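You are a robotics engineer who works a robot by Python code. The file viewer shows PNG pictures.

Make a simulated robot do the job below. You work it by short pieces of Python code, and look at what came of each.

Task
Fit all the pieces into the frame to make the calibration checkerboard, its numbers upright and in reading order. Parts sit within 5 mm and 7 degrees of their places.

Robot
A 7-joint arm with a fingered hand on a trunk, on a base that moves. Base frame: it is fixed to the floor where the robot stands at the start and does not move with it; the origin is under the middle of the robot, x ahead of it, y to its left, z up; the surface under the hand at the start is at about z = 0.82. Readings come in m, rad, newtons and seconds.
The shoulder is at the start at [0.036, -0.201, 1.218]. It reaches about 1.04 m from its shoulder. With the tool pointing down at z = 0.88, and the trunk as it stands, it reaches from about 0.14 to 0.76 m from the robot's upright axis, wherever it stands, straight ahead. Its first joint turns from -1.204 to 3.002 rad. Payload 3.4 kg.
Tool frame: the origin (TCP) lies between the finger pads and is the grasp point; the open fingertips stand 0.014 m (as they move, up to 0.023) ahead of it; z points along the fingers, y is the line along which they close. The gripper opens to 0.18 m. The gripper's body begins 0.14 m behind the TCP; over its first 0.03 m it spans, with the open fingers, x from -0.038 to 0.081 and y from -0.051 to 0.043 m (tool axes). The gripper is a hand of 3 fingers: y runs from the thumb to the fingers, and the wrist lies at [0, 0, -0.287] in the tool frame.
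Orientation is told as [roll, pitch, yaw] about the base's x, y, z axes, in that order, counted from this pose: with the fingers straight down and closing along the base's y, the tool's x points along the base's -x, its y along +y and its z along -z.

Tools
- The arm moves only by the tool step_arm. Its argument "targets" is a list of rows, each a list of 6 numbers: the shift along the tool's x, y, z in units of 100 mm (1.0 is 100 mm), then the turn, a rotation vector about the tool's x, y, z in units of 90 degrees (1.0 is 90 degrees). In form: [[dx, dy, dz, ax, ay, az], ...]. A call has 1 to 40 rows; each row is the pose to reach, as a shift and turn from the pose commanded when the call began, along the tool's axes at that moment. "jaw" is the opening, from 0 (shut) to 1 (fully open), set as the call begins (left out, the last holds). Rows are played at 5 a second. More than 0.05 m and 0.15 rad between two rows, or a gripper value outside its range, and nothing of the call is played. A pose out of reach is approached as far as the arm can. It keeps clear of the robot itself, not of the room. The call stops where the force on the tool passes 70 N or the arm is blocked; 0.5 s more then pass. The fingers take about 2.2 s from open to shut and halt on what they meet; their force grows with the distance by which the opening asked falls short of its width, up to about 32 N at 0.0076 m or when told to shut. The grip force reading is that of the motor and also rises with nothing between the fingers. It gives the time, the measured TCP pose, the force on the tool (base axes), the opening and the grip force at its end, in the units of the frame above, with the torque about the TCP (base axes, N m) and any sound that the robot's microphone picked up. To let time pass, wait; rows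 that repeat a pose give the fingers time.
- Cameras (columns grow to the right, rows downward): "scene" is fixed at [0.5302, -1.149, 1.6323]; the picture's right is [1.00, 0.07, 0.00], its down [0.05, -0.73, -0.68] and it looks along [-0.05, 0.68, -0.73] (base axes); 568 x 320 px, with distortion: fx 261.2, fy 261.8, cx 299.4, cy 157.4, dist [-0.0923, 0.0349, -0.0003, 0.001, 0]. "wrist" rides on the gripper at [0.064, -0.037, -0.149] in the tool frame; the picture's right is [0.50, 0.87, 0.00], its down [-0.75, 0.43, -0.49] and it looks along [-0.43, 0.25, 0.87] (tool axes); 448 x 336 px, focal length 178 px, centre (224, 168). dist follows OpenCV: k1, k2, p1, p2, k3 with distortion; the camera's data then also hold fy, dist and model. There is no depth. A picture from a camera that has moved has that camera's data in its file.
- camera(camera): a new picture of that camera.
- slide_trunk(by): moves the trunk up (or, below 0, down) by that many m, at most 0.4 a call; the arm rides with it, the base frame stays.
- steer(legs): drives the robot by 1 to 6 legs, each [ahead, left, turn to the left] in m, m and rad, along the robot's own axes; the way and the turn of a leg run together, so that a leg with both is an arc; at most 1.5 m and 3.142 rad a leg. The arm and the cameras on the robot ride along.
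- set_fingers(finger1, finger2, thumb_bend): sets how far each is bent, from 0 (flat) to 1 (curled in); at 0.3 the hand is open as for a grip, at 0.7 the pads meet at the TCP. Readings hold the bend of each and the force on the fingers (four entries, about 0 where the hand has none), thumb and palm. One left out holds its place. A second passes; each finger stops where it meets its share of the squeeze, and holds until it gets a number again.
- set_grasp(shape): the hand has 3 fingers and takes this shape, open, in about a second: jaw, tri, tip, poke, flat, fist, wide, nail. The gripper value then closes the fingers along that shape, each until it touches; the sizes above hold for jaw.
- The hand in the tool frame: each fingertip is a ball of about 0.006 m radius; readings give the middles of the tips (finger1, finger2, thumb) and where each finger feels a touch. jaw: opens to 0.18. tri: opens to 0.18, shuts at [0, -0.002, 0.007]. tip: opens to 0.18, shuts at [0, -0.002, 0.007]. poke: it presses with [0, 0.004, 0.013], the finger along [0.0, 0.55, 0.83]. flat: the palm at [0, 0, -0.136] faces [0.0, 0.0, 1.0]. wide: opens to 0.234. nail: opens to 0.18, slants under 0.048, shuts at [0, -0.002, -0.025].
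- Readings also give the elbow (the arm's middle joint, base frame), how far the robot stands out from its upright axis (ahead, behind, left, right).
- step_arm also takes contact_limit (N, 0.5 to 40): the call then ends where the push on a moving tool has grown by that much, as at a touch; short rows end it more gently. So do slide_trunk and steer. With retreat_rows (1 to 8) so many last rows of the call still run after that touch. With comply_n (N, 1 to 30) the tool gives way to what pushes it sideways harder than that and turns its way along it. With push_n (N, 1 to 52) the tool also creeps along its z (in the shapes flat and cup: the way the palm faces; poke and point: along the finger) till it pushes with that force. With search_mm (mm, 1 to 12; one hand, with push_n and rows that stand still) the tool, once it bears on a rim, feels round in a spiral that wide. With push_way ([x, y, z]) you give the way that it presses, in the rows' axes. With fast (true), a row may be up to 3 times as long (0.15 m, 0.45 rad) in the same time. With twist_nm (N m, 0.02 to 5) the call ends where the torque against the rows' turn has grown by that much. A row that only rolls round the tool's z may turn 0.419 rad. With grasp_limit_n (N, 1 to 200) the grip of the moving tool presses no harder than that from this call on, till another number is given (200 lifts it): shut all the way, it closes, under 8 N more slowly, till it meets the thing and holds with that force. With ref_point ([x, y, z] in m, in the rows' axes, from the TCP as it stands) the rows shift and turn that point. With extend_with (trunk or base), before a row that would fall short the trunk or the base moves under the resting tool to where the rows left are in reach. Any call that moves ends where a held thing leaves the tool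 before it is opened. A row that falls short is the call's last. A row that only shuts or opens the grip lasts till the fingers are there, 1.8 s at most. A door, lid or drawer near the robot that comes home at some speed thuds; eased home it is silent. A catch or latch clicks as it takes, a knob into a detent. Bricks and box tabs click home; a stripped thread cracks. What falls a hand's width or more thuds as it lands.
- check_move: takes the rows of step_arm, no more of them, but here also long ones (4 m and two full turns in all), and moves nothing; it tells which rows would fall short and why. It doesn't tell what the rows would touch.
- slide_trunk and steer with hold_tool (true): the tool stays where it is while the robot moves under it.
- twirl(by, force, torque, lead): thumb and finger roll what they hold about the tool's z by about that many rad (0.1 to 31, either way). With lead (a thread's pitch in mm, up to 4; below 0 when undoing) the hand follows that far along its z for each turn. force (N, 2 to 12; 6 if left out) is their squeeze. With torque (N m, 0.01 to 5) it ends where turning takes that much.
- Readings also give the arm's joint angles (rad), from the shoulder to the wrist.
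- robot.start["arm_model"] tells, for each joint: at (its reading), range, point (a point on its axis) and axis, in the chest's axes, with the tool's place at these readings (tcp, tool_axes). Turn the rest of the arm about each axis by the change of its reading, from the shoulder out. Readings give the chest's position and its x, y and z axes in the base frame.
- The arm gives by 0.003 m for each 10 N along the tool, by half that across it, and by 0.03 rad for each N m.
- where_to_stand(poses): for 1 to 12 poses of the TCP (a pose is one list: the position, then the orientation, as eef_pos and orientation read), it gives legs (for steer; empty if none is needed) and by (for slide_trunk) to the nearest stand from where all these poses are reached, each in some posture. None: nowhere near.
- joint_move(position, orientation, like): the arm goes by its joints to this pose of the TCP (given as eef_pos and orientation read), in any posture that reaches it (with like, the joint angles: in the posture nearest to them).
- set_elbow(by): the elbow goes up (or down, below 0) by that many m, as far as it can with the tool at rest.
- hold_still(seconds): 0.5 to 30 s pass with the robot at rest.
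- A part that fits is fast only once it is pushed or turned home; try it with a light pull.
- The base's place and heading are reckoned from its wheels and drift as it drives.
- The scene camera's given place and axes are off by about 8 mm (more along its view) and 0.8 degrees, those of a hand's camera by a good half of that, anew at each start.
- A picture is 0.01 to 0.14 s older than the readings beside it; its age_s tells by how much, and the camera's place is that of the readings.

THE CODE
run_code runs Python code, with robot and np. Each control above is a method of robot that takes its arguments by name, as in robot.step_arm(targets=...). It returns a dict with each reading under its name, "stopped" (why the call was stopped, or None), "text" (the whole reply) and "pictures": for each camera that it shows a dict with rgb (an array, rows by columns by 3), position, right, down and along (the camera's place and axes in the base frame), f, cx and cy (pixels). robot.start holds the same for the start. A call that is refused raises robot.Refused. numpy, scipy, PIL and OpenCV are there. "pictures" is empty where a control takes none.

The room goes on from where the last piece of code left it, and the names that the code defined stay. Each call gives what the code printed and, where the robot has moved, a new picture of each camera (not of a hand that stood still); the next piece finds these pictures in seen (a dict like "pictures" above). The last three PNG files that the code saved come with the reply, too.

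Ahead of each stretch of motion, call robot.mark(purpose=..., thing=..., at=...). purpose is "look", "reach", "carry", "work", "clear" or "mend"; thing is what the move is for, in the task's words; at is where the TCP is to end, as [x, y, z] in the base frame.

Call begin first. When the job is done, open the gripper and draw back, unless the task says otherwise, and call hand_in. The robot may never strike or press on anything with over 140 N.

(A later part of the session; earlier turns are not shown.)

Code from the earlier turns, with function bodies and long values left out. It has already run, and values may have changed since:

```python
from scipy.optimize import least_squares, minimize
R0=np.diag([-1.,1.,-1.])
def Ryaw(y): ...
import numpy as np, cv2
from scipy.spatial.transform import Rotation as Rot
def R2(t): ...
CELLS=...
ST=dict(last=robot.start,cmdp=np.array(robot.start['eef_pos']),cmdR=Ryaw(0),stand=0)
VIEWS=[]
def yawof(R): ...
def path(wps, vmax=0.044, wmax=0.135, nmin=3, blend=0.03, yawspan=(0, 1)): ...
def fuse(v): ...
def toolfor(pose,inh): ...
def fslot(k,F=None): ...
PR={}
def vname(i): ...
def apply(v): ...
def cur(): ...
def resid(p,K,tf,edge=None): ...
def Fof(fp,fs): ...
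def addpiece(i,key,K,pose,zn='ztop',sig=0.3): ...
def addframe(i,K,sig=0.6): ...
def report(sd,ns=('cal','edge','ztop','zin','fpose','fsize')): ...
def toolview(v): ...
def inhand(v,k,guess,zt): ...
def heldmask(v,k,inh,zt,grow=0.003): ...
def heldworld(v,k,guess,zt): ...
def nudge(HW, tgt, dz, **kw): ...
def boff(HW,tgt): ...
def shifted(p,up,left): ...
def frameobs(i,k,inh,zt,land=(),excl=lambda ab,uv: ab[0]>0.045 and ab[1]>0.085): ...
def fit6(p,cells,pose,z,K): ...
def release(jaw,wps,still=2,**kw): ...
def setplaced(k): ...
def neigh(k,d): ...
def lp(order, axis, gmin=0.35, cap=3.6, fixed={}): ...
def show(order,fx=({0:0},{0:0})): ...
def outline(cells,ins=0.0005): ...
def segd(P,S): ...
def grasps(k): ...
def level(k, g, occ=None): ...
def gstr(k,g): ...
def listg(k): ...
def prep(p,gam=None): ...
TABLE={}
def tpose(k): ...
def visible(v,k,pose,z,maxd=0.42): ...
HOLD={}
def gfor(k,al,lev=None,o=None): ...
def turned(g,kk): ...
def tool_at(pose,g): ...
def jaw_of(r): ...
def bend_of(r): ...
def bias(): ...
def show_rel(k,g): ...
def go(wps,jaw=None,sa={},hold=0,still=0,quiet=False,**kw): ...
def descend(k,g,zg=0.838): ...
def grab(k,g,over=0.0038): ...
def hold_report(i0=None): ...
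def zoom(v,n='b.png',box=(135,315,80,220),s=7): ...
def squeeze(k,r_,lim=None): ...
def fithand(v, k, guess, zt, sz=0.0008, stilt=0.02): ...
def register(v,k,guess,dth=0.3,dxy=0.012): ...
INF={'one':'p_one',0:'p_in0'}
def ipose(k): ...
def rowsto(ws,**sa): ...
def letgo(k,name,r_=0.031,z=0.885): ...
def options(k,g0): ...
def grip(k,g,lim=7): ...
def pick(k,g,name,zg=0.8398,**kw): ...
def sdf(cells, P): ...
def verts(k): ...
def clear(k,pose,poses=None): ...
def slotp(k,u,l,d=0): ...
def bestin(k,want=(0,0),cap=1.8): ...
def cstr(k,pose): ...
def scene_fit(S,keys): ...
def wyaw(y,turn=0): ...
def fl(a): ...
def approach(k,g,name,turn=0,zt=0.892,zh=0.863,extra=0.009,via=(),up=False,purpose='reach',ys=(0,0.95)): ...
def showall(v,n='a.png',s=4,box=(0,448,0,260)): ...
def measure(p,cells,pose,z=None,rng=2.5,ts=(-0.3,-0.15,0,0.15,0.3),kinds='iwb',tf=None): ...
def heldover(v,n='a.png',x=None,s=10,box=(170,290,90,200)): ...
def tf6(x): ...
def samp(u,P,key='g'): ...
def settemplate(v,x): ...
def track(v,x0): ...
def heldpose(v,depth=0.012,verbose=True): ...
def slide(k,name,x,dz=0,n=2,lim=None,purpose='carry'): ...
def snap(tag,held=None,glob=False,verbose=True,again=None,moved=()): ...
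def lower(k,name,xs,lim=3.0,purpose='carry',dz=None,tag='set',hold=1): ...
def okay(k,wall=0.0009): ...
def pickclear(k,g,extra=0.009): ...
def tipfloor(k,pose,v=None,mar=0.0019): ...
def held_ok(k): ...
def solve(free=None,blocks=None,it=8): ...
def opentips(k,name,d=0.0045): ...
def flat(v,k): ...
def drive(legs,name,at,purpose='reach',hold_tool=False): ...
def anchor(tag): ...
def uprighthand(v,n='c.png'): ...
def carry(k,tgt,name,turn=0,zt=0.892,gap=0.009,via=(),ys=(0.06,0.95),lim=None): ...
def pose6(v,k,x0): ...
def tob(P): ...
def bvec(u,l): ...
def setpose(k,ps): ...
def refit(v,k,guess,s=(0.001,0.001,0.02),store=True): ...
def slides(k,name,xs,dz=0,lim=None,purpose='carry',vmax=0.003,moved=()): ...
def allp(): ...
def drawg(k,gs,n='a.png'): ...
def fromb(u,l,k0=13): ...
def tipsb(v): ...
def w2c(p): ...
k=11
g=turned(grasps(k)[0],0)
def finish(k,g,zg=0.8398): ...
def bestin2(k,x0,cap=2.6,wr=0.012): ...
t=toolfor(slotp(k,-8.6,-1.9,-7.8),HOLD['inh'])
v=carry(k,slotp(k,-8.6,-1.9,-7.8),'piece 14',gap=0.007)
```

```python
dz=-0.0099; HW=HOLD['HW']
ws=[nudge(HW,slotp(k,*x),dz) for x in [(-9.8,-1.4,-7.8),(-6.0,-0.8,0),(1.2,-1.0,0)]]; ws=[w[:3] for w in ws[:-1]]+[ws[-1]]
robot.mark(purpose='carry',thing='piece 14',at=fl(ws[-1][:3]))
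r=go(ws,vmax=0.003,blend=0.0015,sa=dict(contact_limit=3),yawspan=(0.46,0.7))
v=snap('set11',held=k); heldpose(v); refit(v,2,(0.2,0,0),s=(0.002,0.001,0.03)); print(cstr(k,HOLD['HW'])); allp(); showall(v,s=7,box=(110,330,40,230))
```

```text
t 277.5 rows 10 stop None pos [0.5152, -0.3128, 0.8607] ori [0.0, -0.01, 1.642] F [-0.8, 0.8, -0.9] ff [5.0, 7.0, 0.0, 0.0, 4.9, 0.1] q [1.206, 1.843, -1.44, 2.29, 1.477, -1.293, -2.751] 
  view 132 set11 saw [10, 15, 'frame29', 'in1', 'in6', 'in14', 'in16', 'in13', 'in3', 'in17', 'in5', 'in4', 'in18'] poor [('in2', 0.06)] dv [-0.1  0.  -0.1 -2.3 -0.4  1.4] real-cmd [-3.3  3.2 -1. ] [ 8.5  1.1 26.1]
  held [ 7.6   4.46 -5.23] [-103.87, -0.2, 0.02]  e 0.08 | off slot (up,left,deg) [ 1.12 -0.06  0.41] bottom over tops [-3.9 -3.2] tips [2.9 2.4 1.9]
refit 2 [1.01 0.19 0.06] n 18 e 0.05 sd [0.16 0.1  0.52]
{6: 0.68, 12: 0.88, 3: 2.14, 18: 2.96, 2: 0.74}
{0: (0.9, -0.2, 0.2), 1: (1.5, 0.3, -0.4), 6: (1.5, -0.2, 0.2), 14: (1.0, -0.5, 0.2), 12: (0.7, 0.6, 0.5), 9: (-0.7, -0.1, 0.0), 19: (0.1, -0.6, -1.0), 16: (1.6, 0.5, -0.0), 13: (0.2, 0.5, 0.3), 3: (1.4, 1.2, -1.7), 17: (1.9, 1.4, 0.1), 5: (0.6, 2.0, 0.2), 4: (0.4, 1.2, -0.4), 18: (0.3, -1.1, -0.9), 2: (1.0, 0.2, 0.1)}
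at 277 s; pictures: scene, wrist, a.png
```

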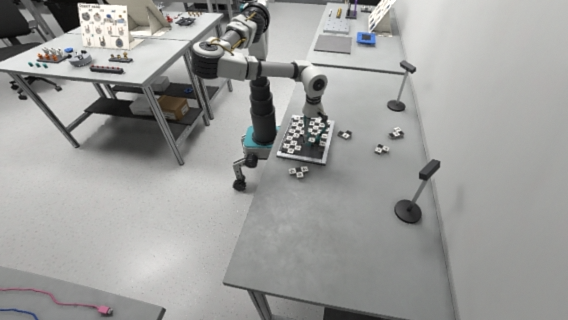

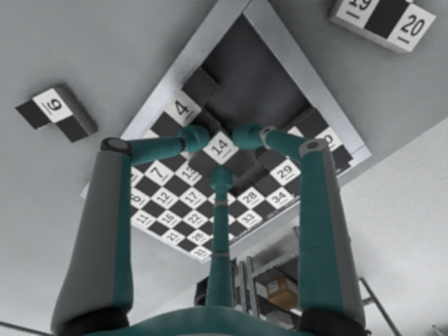

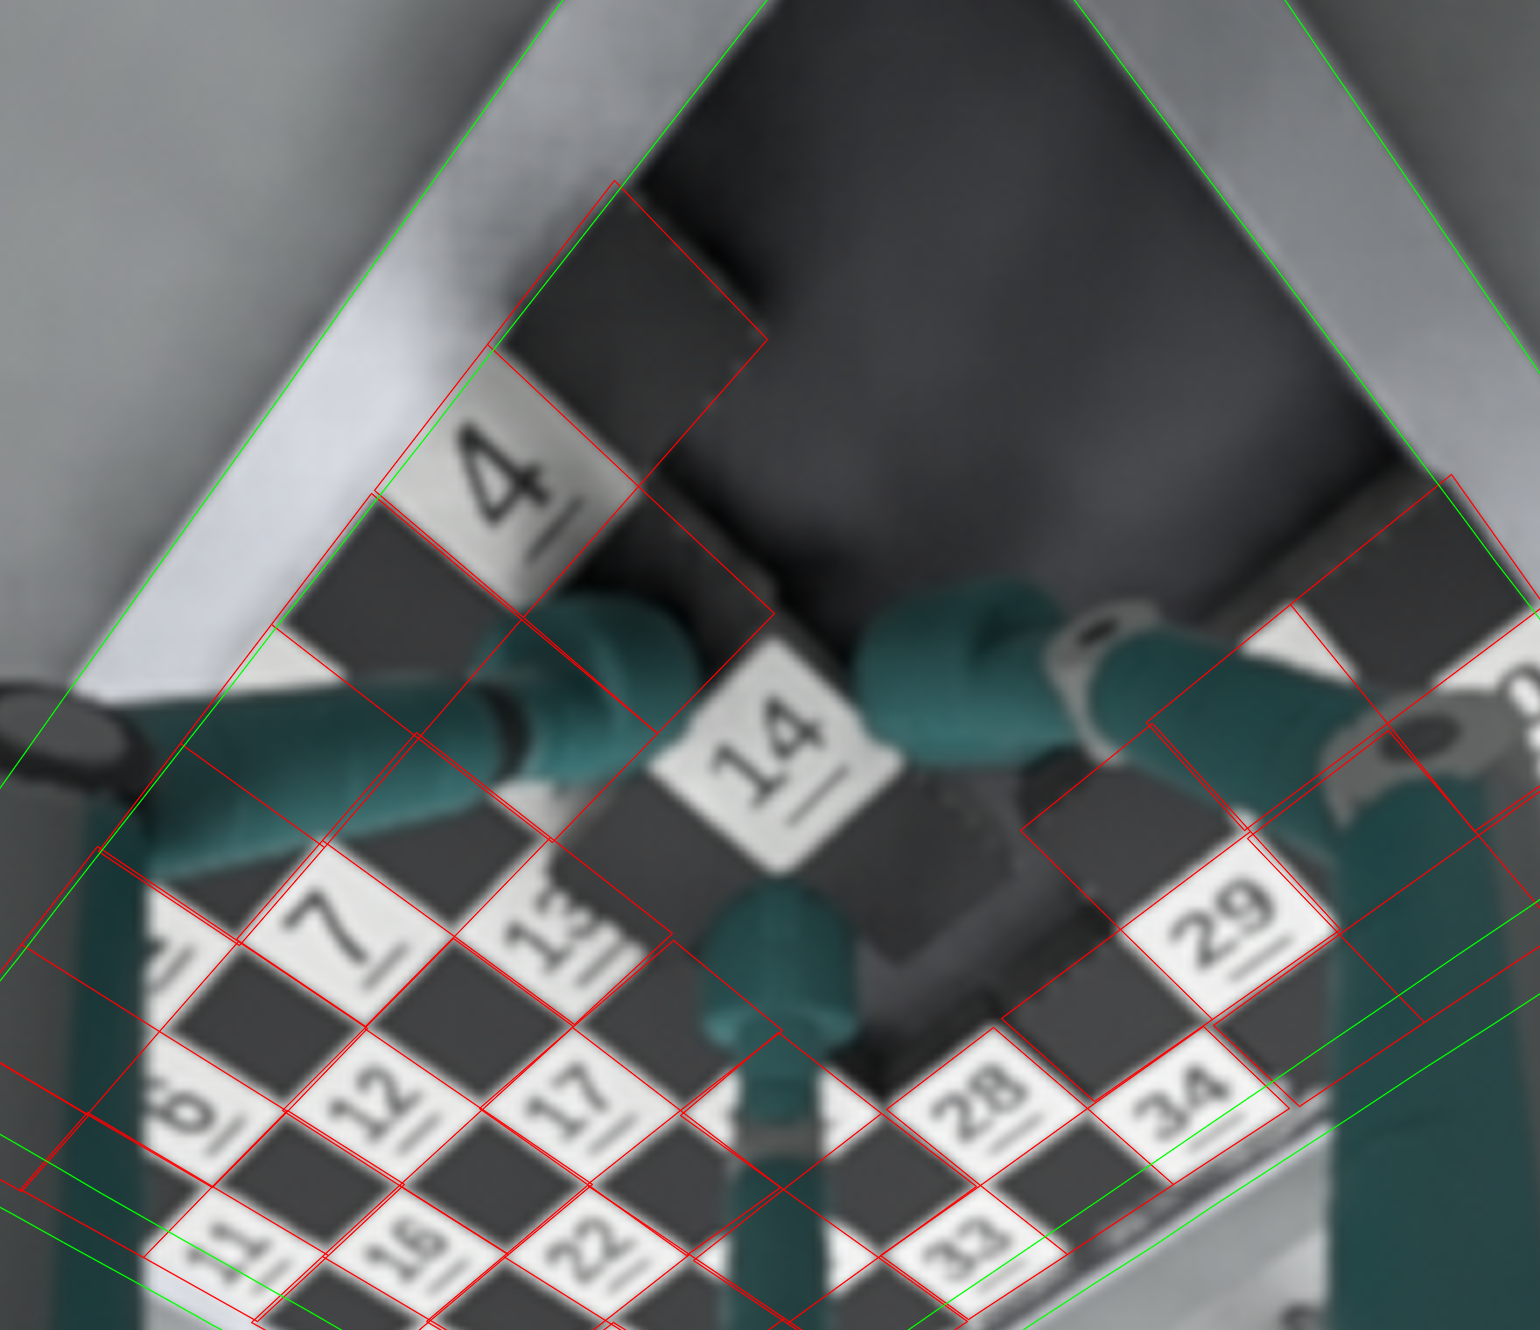

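```python
def opentips(k,name,d=0.0045):
    c=ST['cmdp']; robot.mark(purpose='clear',thing=name,at=[float(c[0]),float(c[1]),0.89]); before=boff(HOLD['HW'],fslot(k))
    rr=np.linalg.norm(np.array(ST['last']['fingertips'])[:,:2],axis=1); b=[bend_of(x) for x in rr+np.array(d)]
    r=robot.set_fingers(finger1=b[0],finger2=b[1],thumb_bend=b[2]); ST['last']=r; print('t',r['time_s'],'opened',np.round(rr*1000,1),np.round(np.linalg.norm(np.array(r['fingertips'])[:,:2],axis=1)*1000,1),r['finger forces'],r.get('touch'),r.get('sound',''))
    setplaced(k); HOLD.clear(); v=snap('after%s'%k)
    print('  before',before,'after',boff(ipose(k),fslot(k)) if k in INF else 'not measured',cstr(k,ipose(k))); return v
v=slides(k,'piece 14',[(1.1,-3.0,0)],dz=-0.0003)
if okay(k) and boff(HOLD['HW'],fslot(k))[1]<-1.5:
    v=opentips(k,'piece 14',d=[0.005,0.0035,0.0065]); print(flat(v,k)); allp(); showall(v,s=7,box=(110,330,40,230))
    bestin2(8,(0.5,0,0),2.0)
```

```text
t 278.7 rows 3 stop None pos [0.5151, -0.315, 0.8596] ori [0.0, -0.01, 1.642] F [-1.2, 0.6, 0.0] ff [4.9, 7.7, 0.1, 0.0, 4.6, 0.1] q [1.204, 1.845, -1.44, 2.283, 1.478, -1.292, -2.759] 
  view 133 slide11 saw [10, 15, 'frame29', 'in1', 'in6', 'in14', 'in16', 'in13', 'in3', 'in17', 'in5', 'in4', 'in18'] poor [('in2', 0.42)] dv [-0.9 -0.4  0.4 -1.9  0.2  0.9] real-cmd [-3.2  3.  -0.9] [ 8.8  1.  33.2]
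  held [ 7.57  4.49 -5.14] [-103.93, -0.32, 0.09]  e 0.08 | off slot (up,left,deg) [ 1.2  -3.18  0.35] bottom over tops [-4.  -3.2] tips [2.7 2.2 1.7]
  gaps {6: 3.84, 12: 0.8, 3: 5.0, 18: 1.98, 2: 0.7}
t 279.8 opened [19.8 20.3 19.2] [26.3 24.6 27.4] [0.0, 0.0, 0.1, 0.1, 0.1, 0.0] None 
  view 134 after11 saw [10, 15, 'frame29', 'in1', 'in6', 'in14', 'in16', 'in13', 'in3', 'in17', 'in5', 'in4', 'in18', 'in2', 'in11'] poor [] dv [ 0.3 -0.5  0.2 -1.  -0.2  1.3] real-cmd [-2.2  2.7 -1.7] [ 8.7  0.5 32.8]
   now 11 [-0.76 -2.5   0.15]
  before [ 1.2  -3.18  0.35] after [-0.76 -2.5   0.15] {6: 3.22, 12: 2.65, 3: 4.08, 18: -0.0, 2: 2.52}
flat 11: dz 0.4 tilt [-1.5 -1.6] e 0.07/0.04 n 23
{0: (0.9, -0.2, 0.2), 1: (1.5, 0.3, -0.4), 6: (1.5, -0.2, 0.2), 14: (1.0, -0.5, 0.2), 12: (0.7, 0.6, 0.5), 9: (-0.7, -0.1, 0.0), 19: (0.1, -0.6, -1.0), 16: (1.6, 0.5, -0.0), 13: (0.2, 0.5, 0.3), 3: (1.4, 1.2, -1.7), 17: (1.9, 1.4, 0.1), 5: (0.6, 2.0, 0.2), 4: (0.4, 1.2, -0.4), 18: (0.2, -1.1, -0.8), 2: (0.9, 0.1, 0.3), 11: (-0.8, -2.5, 0.2)}
  best way in [-0.02 -0.01  0.15] {6: 2.73, 3: 1.53, 5: 3.11, 4: 0.4, 18: 0.32, 11: 0.24}
at 280 s; pictures: scene, wrist, a.png
```

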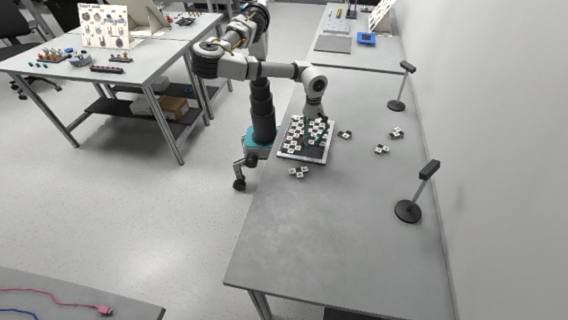

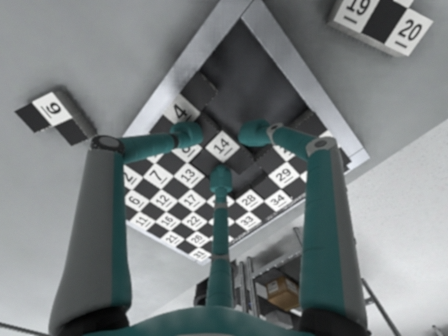

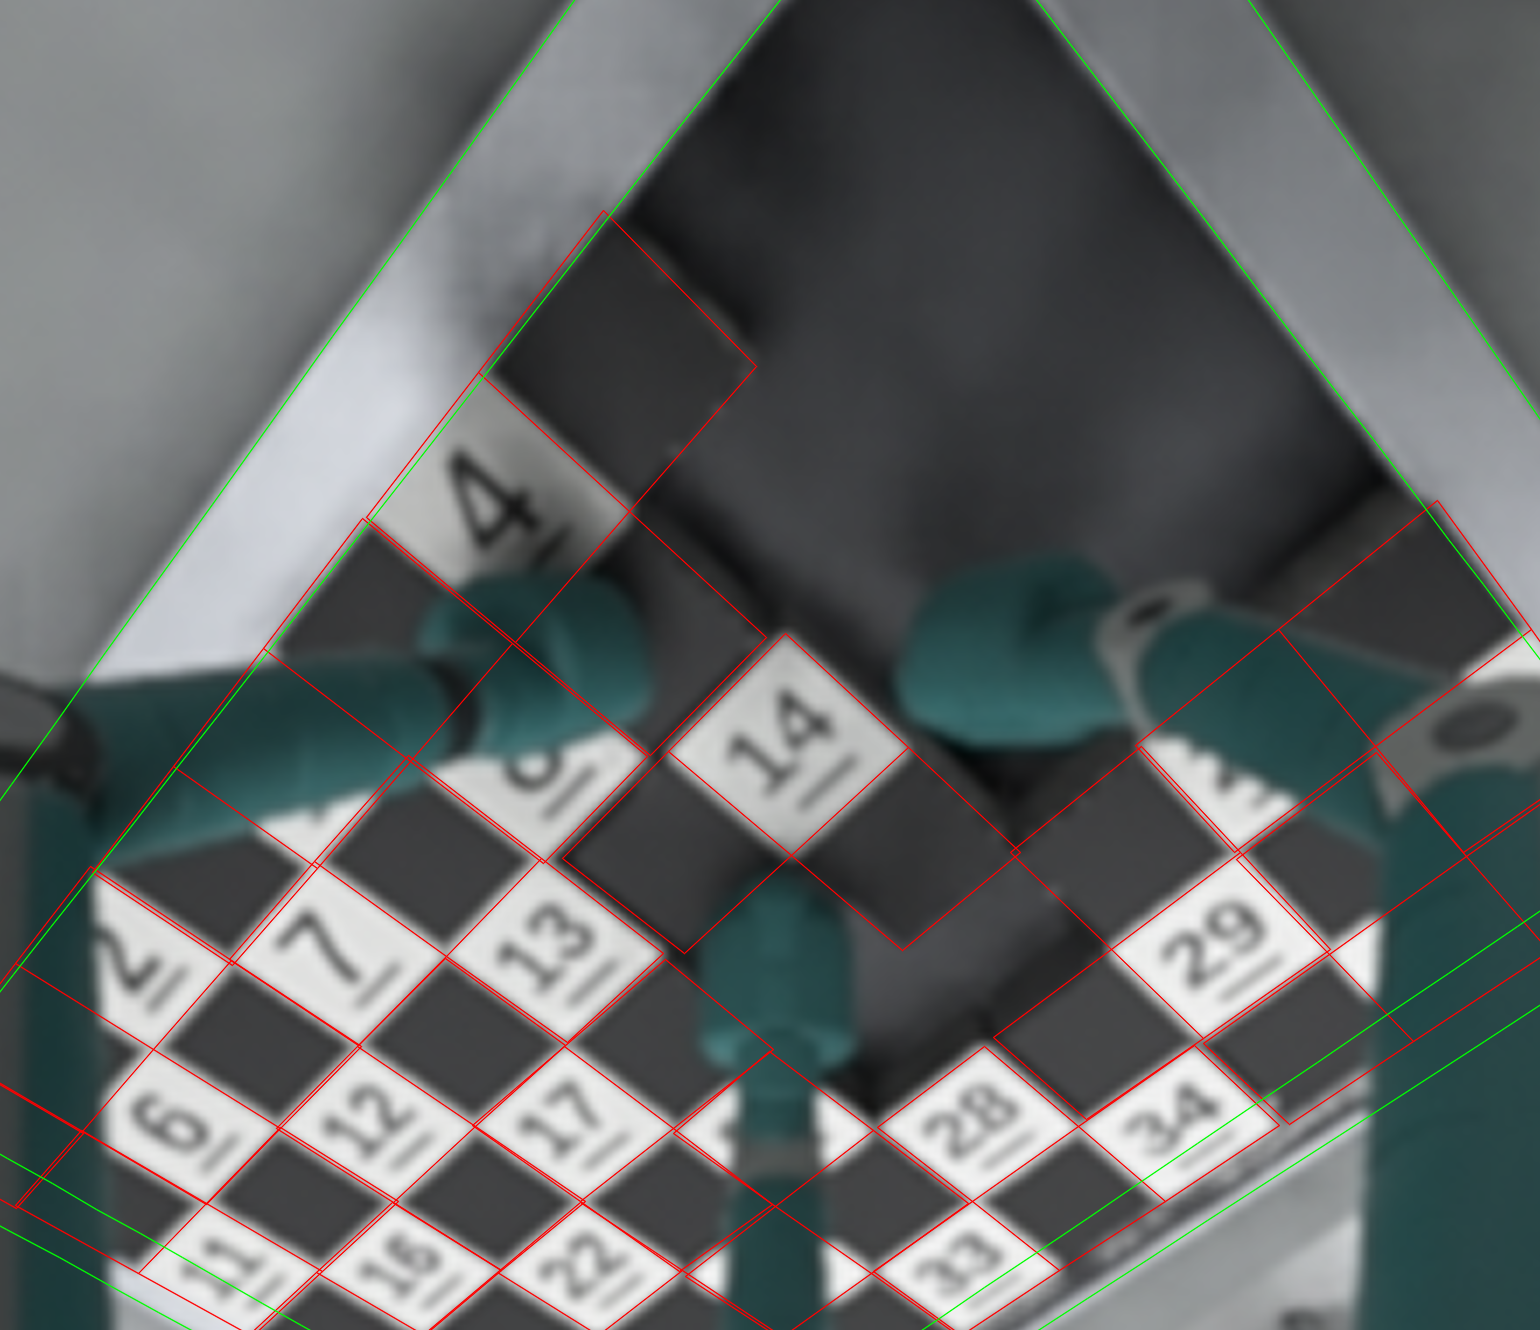

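```python
ST['tilt']=np.zeros(3)
def go(wps,jaw=None,sa={},hold=0,still=0,quiet=False,tilt=None,tiltspan=(0,1),**kw):
    Q,Y=path(wps,**kw); T0=ST['tilt']; T1=T0 if tilt is None else np.array(tilt,float); Rc=Rot.from_rotvec(T0).as_matrix()@ST['cmdR']
    s=np.cumsum(np.linalg.norm(np.diff(np.vstack([ST['cmdp'],Q]),axis=0),axis=1)+1e-9); u=np.clip((s/s[-1]-tiltspan[0])/(tiltspan[1]-tiltspan[0]),0,1)
    Ts=T0+u[:,None]*(T1-T0); rows=[]; prev=np.zeros(3)
    for q,y,T in zip(Q,Y,Ts):
        rv=Rot.from_matrix(Rc.T@Rot.from_rotvec(T).as_matrix()@Ryaw(y)).as_rotvec(); n=np.linalg.norm(rv)
        if n>1e-6:
            alt=rv*(1-2*np.pi/n)
            if np.linalg.norm(alt-prev)<np.linalg.norm(rv-prev): rv=alt
        prev=rv; rows.append([float(x) for x in np.r_[Rc.T@(q-ST['cmdp'])*10,rv/(np.pi/2)]])
    rows=[[0.]*6]*still+rows+[rows[-1]]*hold
    c=robot.check_move(targets=rows)['text'].split('\n')[0]
    if 'every row is in reach' not in c: raise RuntimeError(c)
    a=dict(targets=rows,**sa)
    if jaw is not None: a['jaw']=float(jaw)
    b=ST['cmdp']-np.array(ST['last']['eef_pos']); p0_=ST['cmdp'].copy(); y0=yawof(ST['cmdR'])
    r=robot.step_arm(**a); ST['last']=r; ST['cmdp']=Q[-1].copy(); ST['cmdR']=Ryaw(Y[-1]); ST['tilt']=T1.copy()
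    if r['stopped']:
        ix=np.arange(len(Q)+1); s=np.linspace(0,len(Q),400); QQ=np.stack([np.interp(s,ix,np.r_[p0_[j],Q[:,j]]) for j in range(3)],1)
        i=np.argmin(np.linalg.norm(QQ-np.array(r['eef_pos'])-b*[1,1,0],axis=1)); ST['cmdp']=QQ[i]; ST['cmdR']=Ryaw(np.interp(s[i],ix,np.r_[y0,Y])); ST['tilt']=np.array([np.interp(s[i],ix,np.r_[T0[j],Ts[:,j]]) for j in range(3)])
    if not quiet: print('t',r['time_s'],'rows',len(rows),'stop',r['stopped'] and r['stopped'][:70],'pos',r['eef_pos'],'ori',r['orientation'],'F',r['ft_force'],'ff',r['finger forces'],'q',r['joint angles'],r.get('sound',''))
    return r
k=8; options(k,grasps(k)[0]); g=turned(grasps(k)[0],0); print(pickclear(k,g),g['rr'],gstr(k,g))
v=pick(k,g,'piece 18/24',up=True)
if k in TABLE and VIEWS[-1]['tag'].startswith('down'): v=finish(k,g)
if held_ok(k): uprighthand(v)
```

```text
kk -1 pick yaw -103 place yaw -84 turn1 164 turn2 18
 kk 0 pick yaw 17 place yaw 36 turn1 -76 turn2 18
 kk 1 pick yaw 137 place yaw 156 turn1 44 turn2 18
{} [0.02   0.02   0.0208] al 45 o [-6.  6.] r [20.  20.  20.8] ob [15. 15.  5.] cd 20 m 6 q 1.6 lev [2, 2, 2]
t 283.2 rows 15 stop None pos [0.8225, -0.318, 0.8636] ori [0.006, 0.0, 0.281] F [-0.5, 0.6, 0.0] ff [0.1, 0.1, 0.0, 0.0, 0.1, 0.0] q [1.372, 1.028, -1.351, 1.299, 1.445, -1.541, -1.595] 
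  view 135 hover8 saw [10, 8] poor [] dv [ 0.3 -0.8  0.1 -1.1 -0.3  0. ] real-cmd [-1.4 11.1 -0.9] [ 5.7  0.9 26.1]
  tool off grasp pose mm [-0.2  1.1] deg -0.4 z 0.8638
t 284.5 rows 4 stop None pos [0.8233, -0.318, 0.8397] ori [0.006, -0.001, 0.289] F [0.6, -0.1, 0.1] ff [0.1, 0.0, 0.1, 0.0, 0.0, 0.0] q [1.335, 1.016, -1.354, 1.274, 1.436, -1.499, -1.618] 
  view 136 down8 saw [10, 8] poor [] dv [ 0.4 -1.1  0.3 -0.9 -0.4  0.9] real-cmd [-1.2 10.7 -1.2] [ 5.6  0.5 28.4]
  tool off grasp pose mm [ 0.2 -0.4] deg 0.1 z 0.8394
t 285.7 grip 7.5 [5.9, 5.2, 0.0, 0.1, 6.1, 0.0] open 0.0302 tips [[0.0169, 0.01, 0.0072], [-0.0174, 0.0095, 0.0068], [-0.0005, -0.0195, 0.0063]] touch [[0.0141, 0.006, 0.0068], [-0.0131, 0.0059, 0.0075], [0.0003, -0.015, 0.0063]] r [19.6 19.8 19.5] F [-0.3, 0.6, 1.0]
  view 137 grip8 saw [10] poor [] dv [ 0.  -1.  -0.3 -0.5  0.2 -0. ] real-cmd [-1.7 10.7 -1.9] [ 5.9  1.  27.3]
  in hand [ 0.41 -7.72] -46.02 e 0.065 | 6dof [ 0.01 -7.84 -3.39] [-45.89   0.77  -0.64] 0.037 zt -4.4 n 34 moved [ 0.5  0.3 -0.9]
  held [ 0.22 -7.8  -3.91] [-45.94, 0.31, -0.29] [-0.46 -1.52] e 0.05 | off slot (up,left,deg) [349.08  24.43 -19.31] bottom over tops [-24.2 -23.9] tips [-20.1 -19.7 -19.2]
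at 286 s; pictures: scene, wrist, c.png
```

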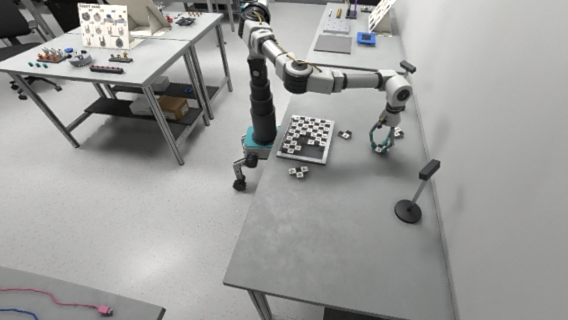

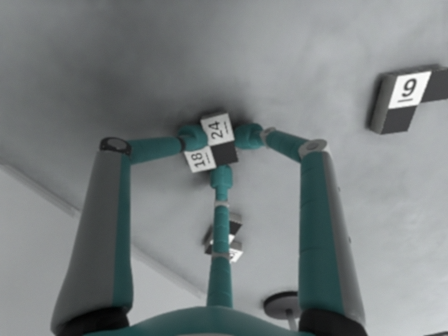

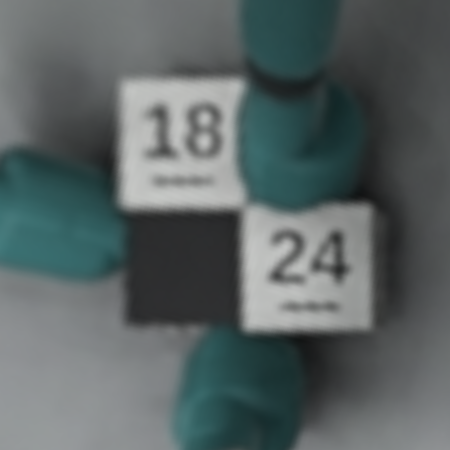

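```python
def corners(v):
    k=HOLD['k']; x=HOLD['x']; Rt=v['R']@R0.T; R=Rt@Rot.from_euler('zyx',[x[2],x[4],x[5]]).as_matrix(); top=v['P']+Rt@np.r_[x[:2],x[3]]
    cs=np.array([s[0] for s in outline(CELLS[k])]); Wb=top+np.c_[cs,np.full(len(cs),-0.015)]@R.T; s=fslot(k)
    d=(Wb[:,:2]-s[:2])@R2(s[2])-cs
    for c_,d_,z in zip(cs,d,Wb[:,2]): print('   corner',np.round(c_*1000).astype(int),'off',np.round(d_*1000,1),'z',round((z-PR['zin'][0])*1000,1))
th=np.radians(7); TL=np.r_[bvec(0,1000),0]*th
t=toolfor(slotp(k,-3.0+2.0,-0.3,0),HOLD['inh']); c=ST['cmdp']; x_,y_=w2c(t[:2]); zh=PR['zin'][0]+0.0095+0.015-HOLD['zt']+0.001
robot.mark(purpose='carry',thing='piece 18/24',at=fl([x_,y_,0.859]))
r=go([(c[0],c[1],0.892),(x_,y_,0.892),(x_,y_,zh,wyaw(t[2]))],blend=0.035,yawspan=(0.06,0.95),tilt=TL,tiltspan=(0.2,0.9))
v=snap('carry8',held=k); heldpose(v); print(cstr(k,HOLD['HW'])); corners(v); allp(); showall(v,s=7,box=(110,330,40,230))
```

```text
t 288.6 rows 12 stop None pos [0.4696, -0.2856, 0.8725] ori [0.098, 0.082, 0.634] F [-0.1, -0.5, -0.4] ff [5.7, 5.5, 0.1, 0.1, 7.4, 0.0] q [1.257, 1.854, -1.459, 2.36, 1.553, -1.428, -1.698] 
  view 138 carry8 saw ['frame29', 'inone', 'in0', 'in1', 'in6', 'in14', 'in12', 'in9', 'in19', 'in13', 'in5', 'in4', 'in18'] poor [('in17', 0.49)] dv [ 0.9  0.1 -0.3 -0.1 -0.6  1.9] real-cmd [-3.4  1.2 -1.6] [ 30.4 122.   33.2]
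   now 9 [-0.36 -0.52 -0.66]
  held [ 0.09 -8.46 -4.12] [-45.06, -0.3, 0.27]  e 0.18 | off slot (up,left,deg) [-2.72 -1.28  1.18] bottom over tops [ 4.9 11.5] tips [13.8 14.3 14.3]
{6: 5.88, 3: 2.38, 5: 4.27, 4: -2.63, 18: -2.24, 11: 2.43}
   corner [29 -4] off [-3.3 -0.6] z 4.9
   corner [ 4 -4] off [-3.1 -1.2] z 8.1
   corner [29 20] off [-3.7 -0.6] z 5.4
   corner [-20  20] off [-3.3 -1.7] z 11.5
   corner [ 4 20] off [-3.5 -1.2] z 8.4
   corner [-20  -4] off [-2.9 -1.7] z 11.0
   corner [  4 -29] off [-2.6 -1.1] z 7.6
   corner [-20 -29] off [-2.4 -1.7] z 10.6
{0: (0.9, -0.2, 0.2), 1: (1.5, 0.3, -0.4), 6: (1.5, -0.2, 0.2), 14: (1.0, -0.5, 0.2), 12: (0.9, 0.5, 0.0), 9: (-0.4, -0.5, -0.7), 19: (0.2, -0.6, -1.1), 16: (1.6, 0.5, -0.0), 13: (0.2, 0.5, 0.3), 3: (1.4, 1.2, -1.7), 17: (1.9, 1.4, 0.1), 5: (0.6, 2.0, 0.2), 4: (0.4, 1.2, -0.4), 18: (0.2, -1.1, -0.8), 2: (0.9, 0.1, 0.3), 11: (-0.8, -2.5, 0.2)}
at 289 s; pictures: scene, wrist, a.png
```

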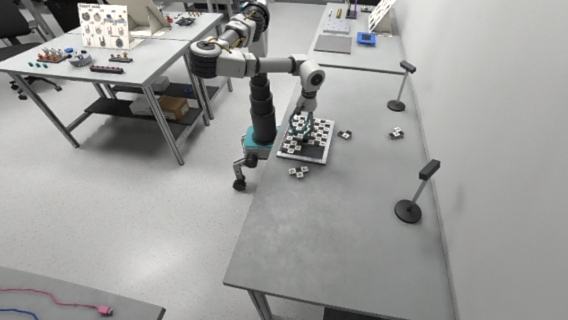

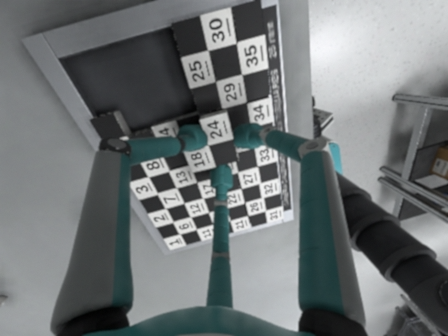

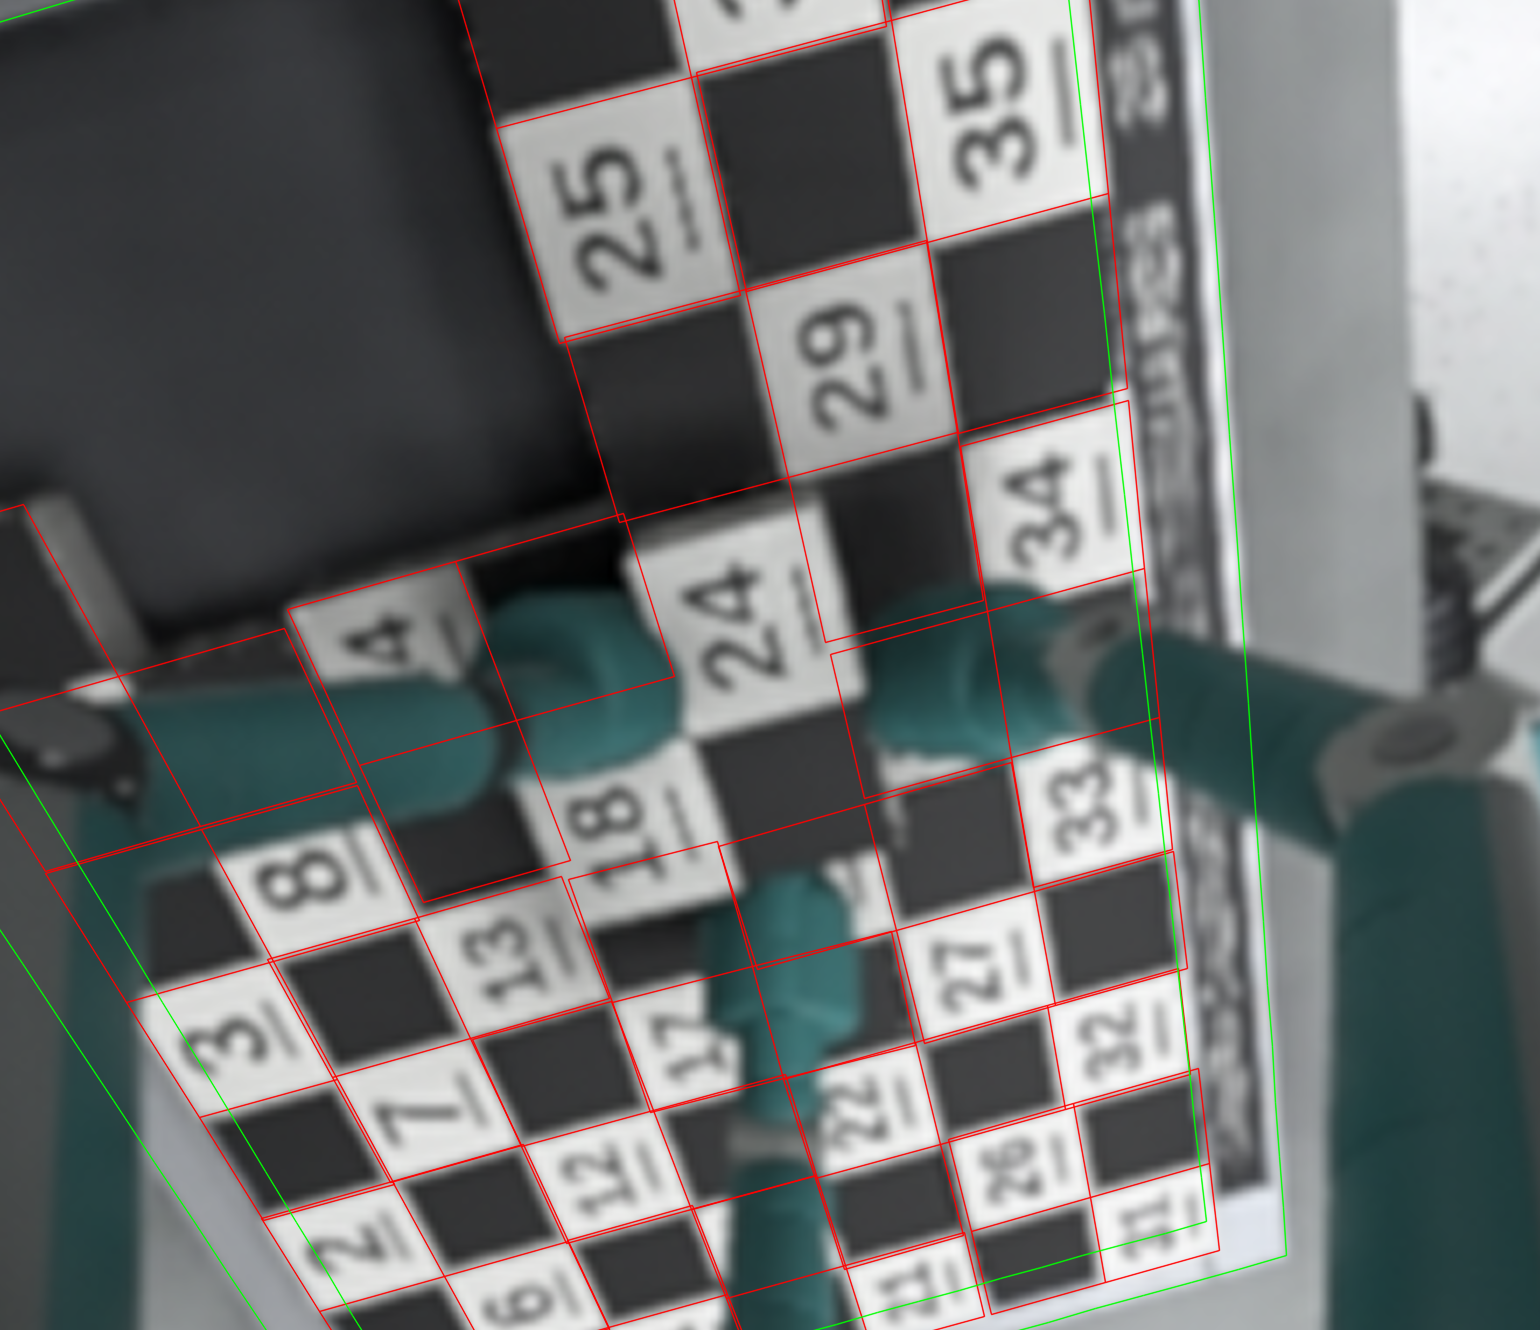

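```python
HW=HOLD['HW']; dz=-0.0086
ws=[nudge(HW,slotp(k,-3.0,0.0,0),-0.003),nudge(HW,slotp(k,-3.0,0.0,0),dz),nudge(HW,slotp(k,2.0,0.0,0),dz)]; ws=[w[:3] for w in ws[:-1]]+[ws[-1]]
robot.mark(purpose='carry',thing='piece 18/24',at=fl(ws[-1][:3]))
r=go(ws,vmax=0.003,blend=0.001,sa=dict(contact_limit=3),yawspan=(0,0.3))
v=snap('tuck8',held=k); heldpose(v); refit(v,11,(1.2,-2.5,0),s=(0.0015,0.001,0.03)); print(cstr(k,HOLD['HW'])); corners(v); allp(); showall(v,s=7,box=(110,330,40,230))
```

```text
t 290.2 rows 7 stop None pos [0.4765, -0.2833, 0.8632] ori [0.094, 0.087, 0.609] F [-0.1, 0.3, -0.5] ff [5.4, 5.4, 0.0, 0.1, 7.5, 0.0] q [1.241, 1.834, -1.47, 2.351, 1.532, -1.412, -1.658] 
  view 139 tuck8 saw ['frame29', 'inone', 'in0', 'in1', 'in6', 'in14', 'in12', 'in19', 'in13', 'in5', 'in4', 'in18'] poor [('in9', 0.33), ('in17', 0.44)] dv [-0.5 -0.3 -0.6 -1.   0.6  1. ] real-cmd [-4.   2.3 -1.9] [ 26.6 123.8  27.4]
  held [ 0.2  -8.48 -4.36] [-45.46, -0.77, 0.18]  e 0.19 | off slot (up,left,deg) [ 1.32  0.96 -0.75] bottom over tops [-4.   2.2] tips [4.8 6.  5.3]
refit 11 [-0.13 -2.4  -0.47] n 9 e 0.02 sd [0.38 0.24 1.3 ]
{6: 0.99, 3: 0.98, 5: 1.82, 4: 1.96, 18: 1.66, 11: -0.44}
   corner [29 -4] off [0.7 0.7] z -4.0
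   corner [ 4 -4] off [0.9 1. ] z -1.1
   corner [29 20] off [1.  0.7] z -3.7
   corner [-20  20] off [1.4 1.2] z 2.2
   corner [ 4 20] off [1.2 1. ] z -0.8
   corner [-20  -4] off [1.1 1.3] z 1.8
   corner [  4 -29] off [0.5 1. ] z -1.4
   corner [-20 -29] off [0.7 1.3] z 1.4
{0: (0.9, -0.1, 0.2), 1: (1.5, 0.3, -0.4), 6: (1.5, -0.2, 0.2), 14: (1.0, -0.5, 0.2), 12: (0.9, 0.5, 0.0), 9: (-0.4, -0.5, -0.7), 19: (0.2, -0.6, -1.0), 16: (1.6, 0.5, -0.0), 13: (0.2, 0.5, 0.3), 3: (1.4, 1.2, -1.7), 17: (1.9, 1.4, 0.1), 5: (0.6, 2.0, 0.2), 4: (0.4, 1.2, -0.5), 18: (0.2, -1.1, -0.8), 2: (0.9, 0.1, 0.3), 11: (-0.1, -2.4, -0.5)}
at 290 s; pictures: scene, wrist, a.png
```

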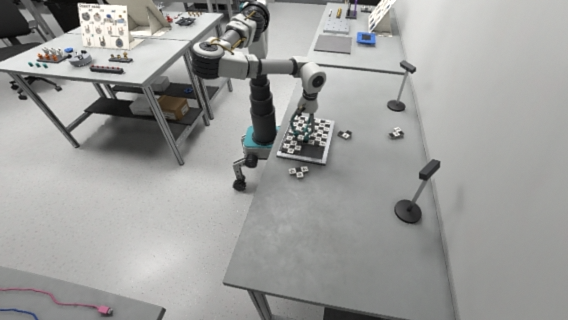

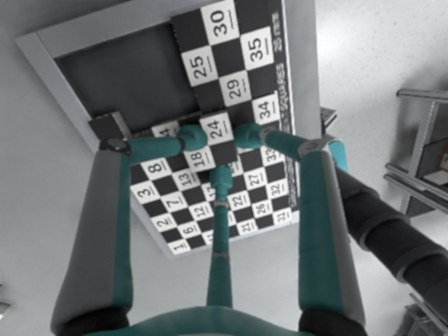

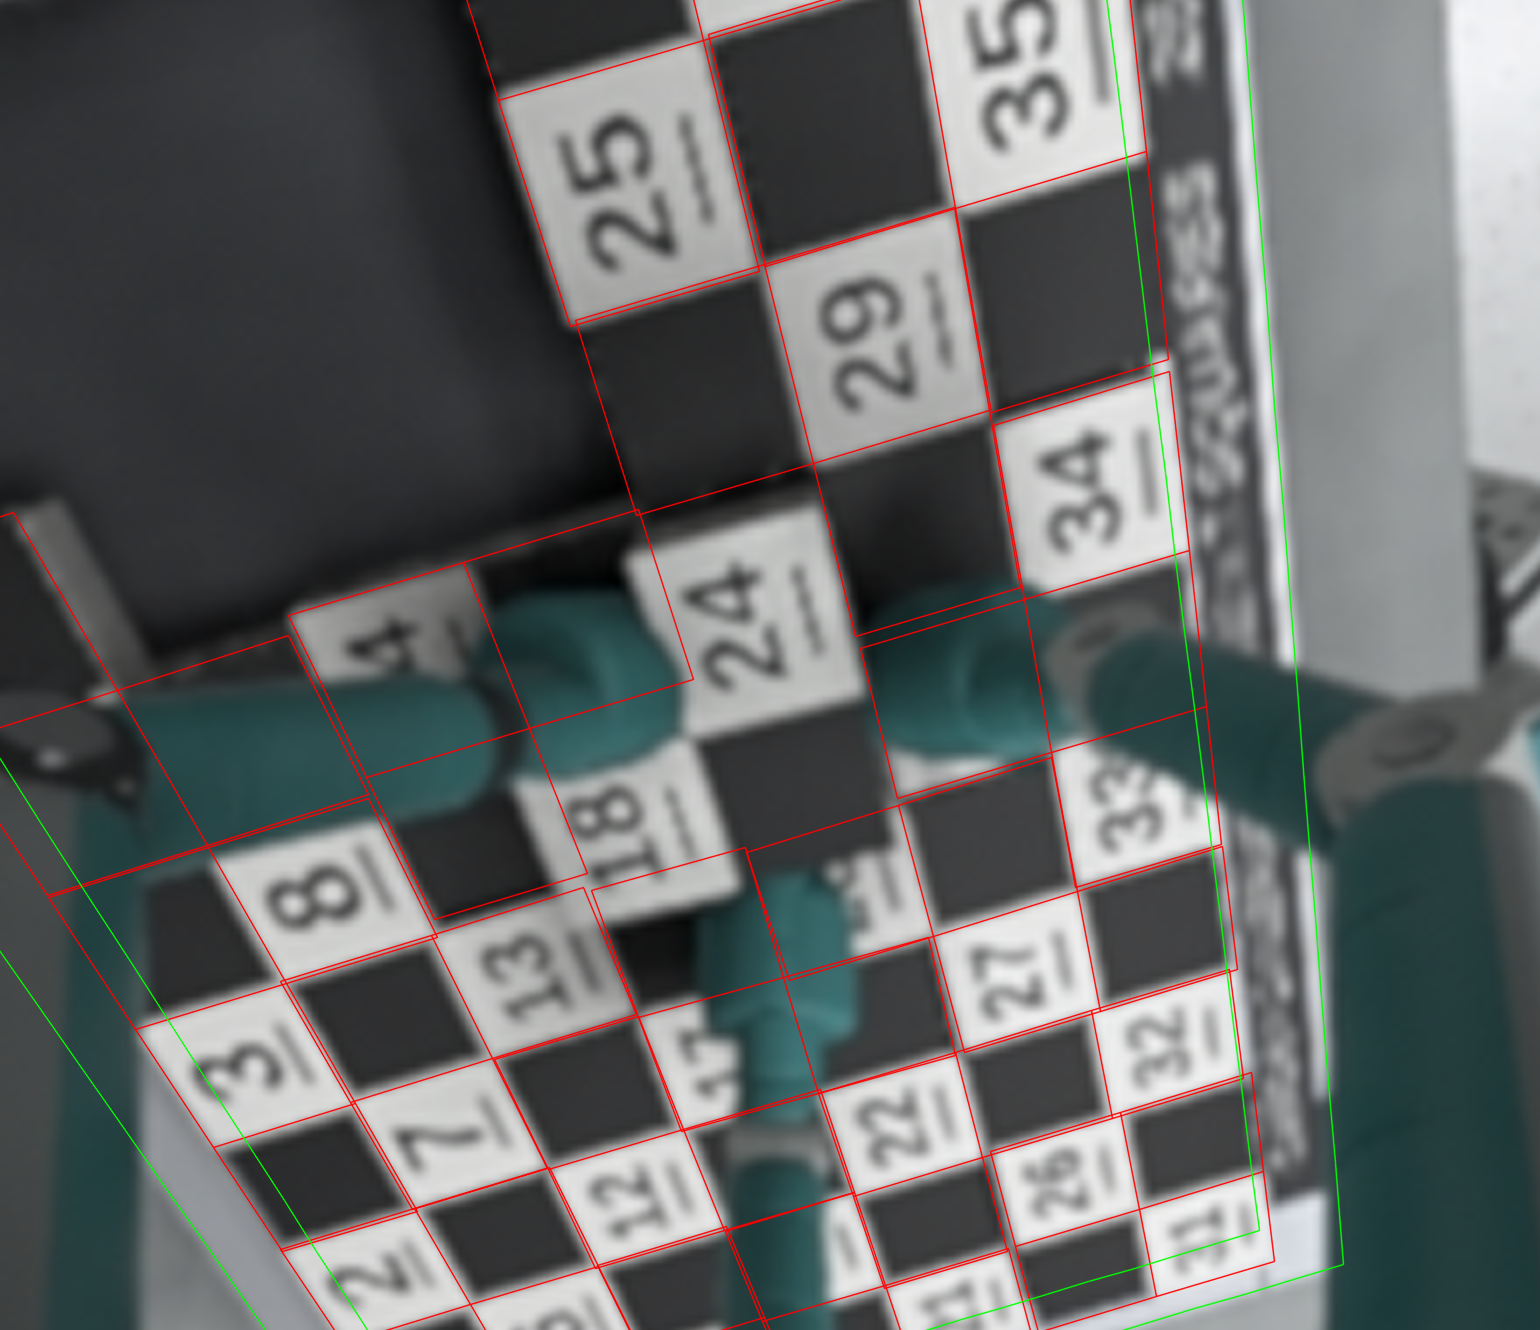

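```python
c=ST['cmdp'].copy(); d1=bvec(0.5,-0.3); d2=bvec(0.5-2.2,-0.5)
robot.mark(purpose='carry',thing='piece 18/24',at=fl([c[0]+d2[0],c[1]+d2[1],c[2]-0.003]))
r=go([(c[0]+d1[0],c[1]+d1[1],c[2]-0.003),(c[0]+d2[0],c[1]+d2[1],c[2]-0.003,0.006)],nmin=7,blend=0.0008,sa=dict(contact_limit=3),tilt=np.zeros(3),tiltspan=(0.5,1))
v=snap('set8',held=k); heldpose(v); refit(v,11,(0.6,-2.5,0),s=(0.0015,0.001,0.03)); print(cstr(k,HOLD['HW'])); corners(v); allp(); zoom(v)
```

```text
t 291.9 rows 7 stop None pos [0.4737, -0.2845, 0.8605] ori [0.006, -0.003, 0.614] F [-0.3, 0.4, -0.2] ff [5.8, 5.3, 0.0, 0.0, 8.0, 0.0] q [1.227, 1.927, -1.518, 2.435, 1.414, -1.264, -1.651] 
  view 140 set8 saw ['frame29', 'inone', 'in0', 'in1', 'in6', 'in14', 'in12', 'in9', 'in19', 'in13', 'in17', 'in5', 'in18'] poor [('in4', 0.38)] dv [ 0.1 -0.2 -0.  -0.2  0.5 -1. ] real-cmd [-3.2  1.9 -1.7] [ 6.7  1.7 28.9]
  held [ 0.13 -8.65 -4.24] [-45.33, 0.21, 0.08]  e 0.16 | off slot (up,left,deg) [ 2.49 -0.04 -0.14] bottom over tops [-2.8 -2.4] tips [2.1 2.1 2.6]
refit 11 [ 1.41 -2.59  0.23] n 10 e 0.06 sd [0.35 0.21 1.19]
{6: 0.87, 3: 1.69, 5: 3.04, 4: 3.04, 18: 2.19, 11: -0.24}
   corner [29 -4] off [ 2.5 -0.1] z -2.8
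   corner [ 4 -4] off [ 2.5 -0. ] z -2.7
   corner [29 20] off [ 2.5 -0.1] z -2.7
   corner [-20  20] off [2.5 0. ] z -2.4
   corner [ 4 20] off [ 2.5 -0. ] z -2.6
   corner [-20  -4] off [2.5 0. ] z -2.5
   corner [  4 -29] off [ 2.4 -0. ] z -2.8
   corner [-20 -29] off [2.4 0. ] z -2.6
{0: (0.9, -0.1, 0.2), 1: (1.5, 0.3, -0.4), 6: (1.5, -0.2, 0.2), 14: (1.0, -0.5, 0.2), 12: (0.9, 0.5, 0.0), 9: (-0.4, -0.5, -0.7), 19: (0.2, -0.6, -1.0), 16: (1.6, 0.5, -0.0), 13: (0.2, 0.5, 0.3), 3: (1.4, 1.2, -1.7), 17: (1.9, 1.4, 0.1), 5: (0.6, 2.0, 0.2), 4: (0.4, 1.2, -0.5), 18: (0.1, -1.1, -0.8), 2: (0.9, 0.1, 0.3), 11: (1.4, -2.6, 0.2)}
at 292 s; pictures: scene, wrist, b.png
```

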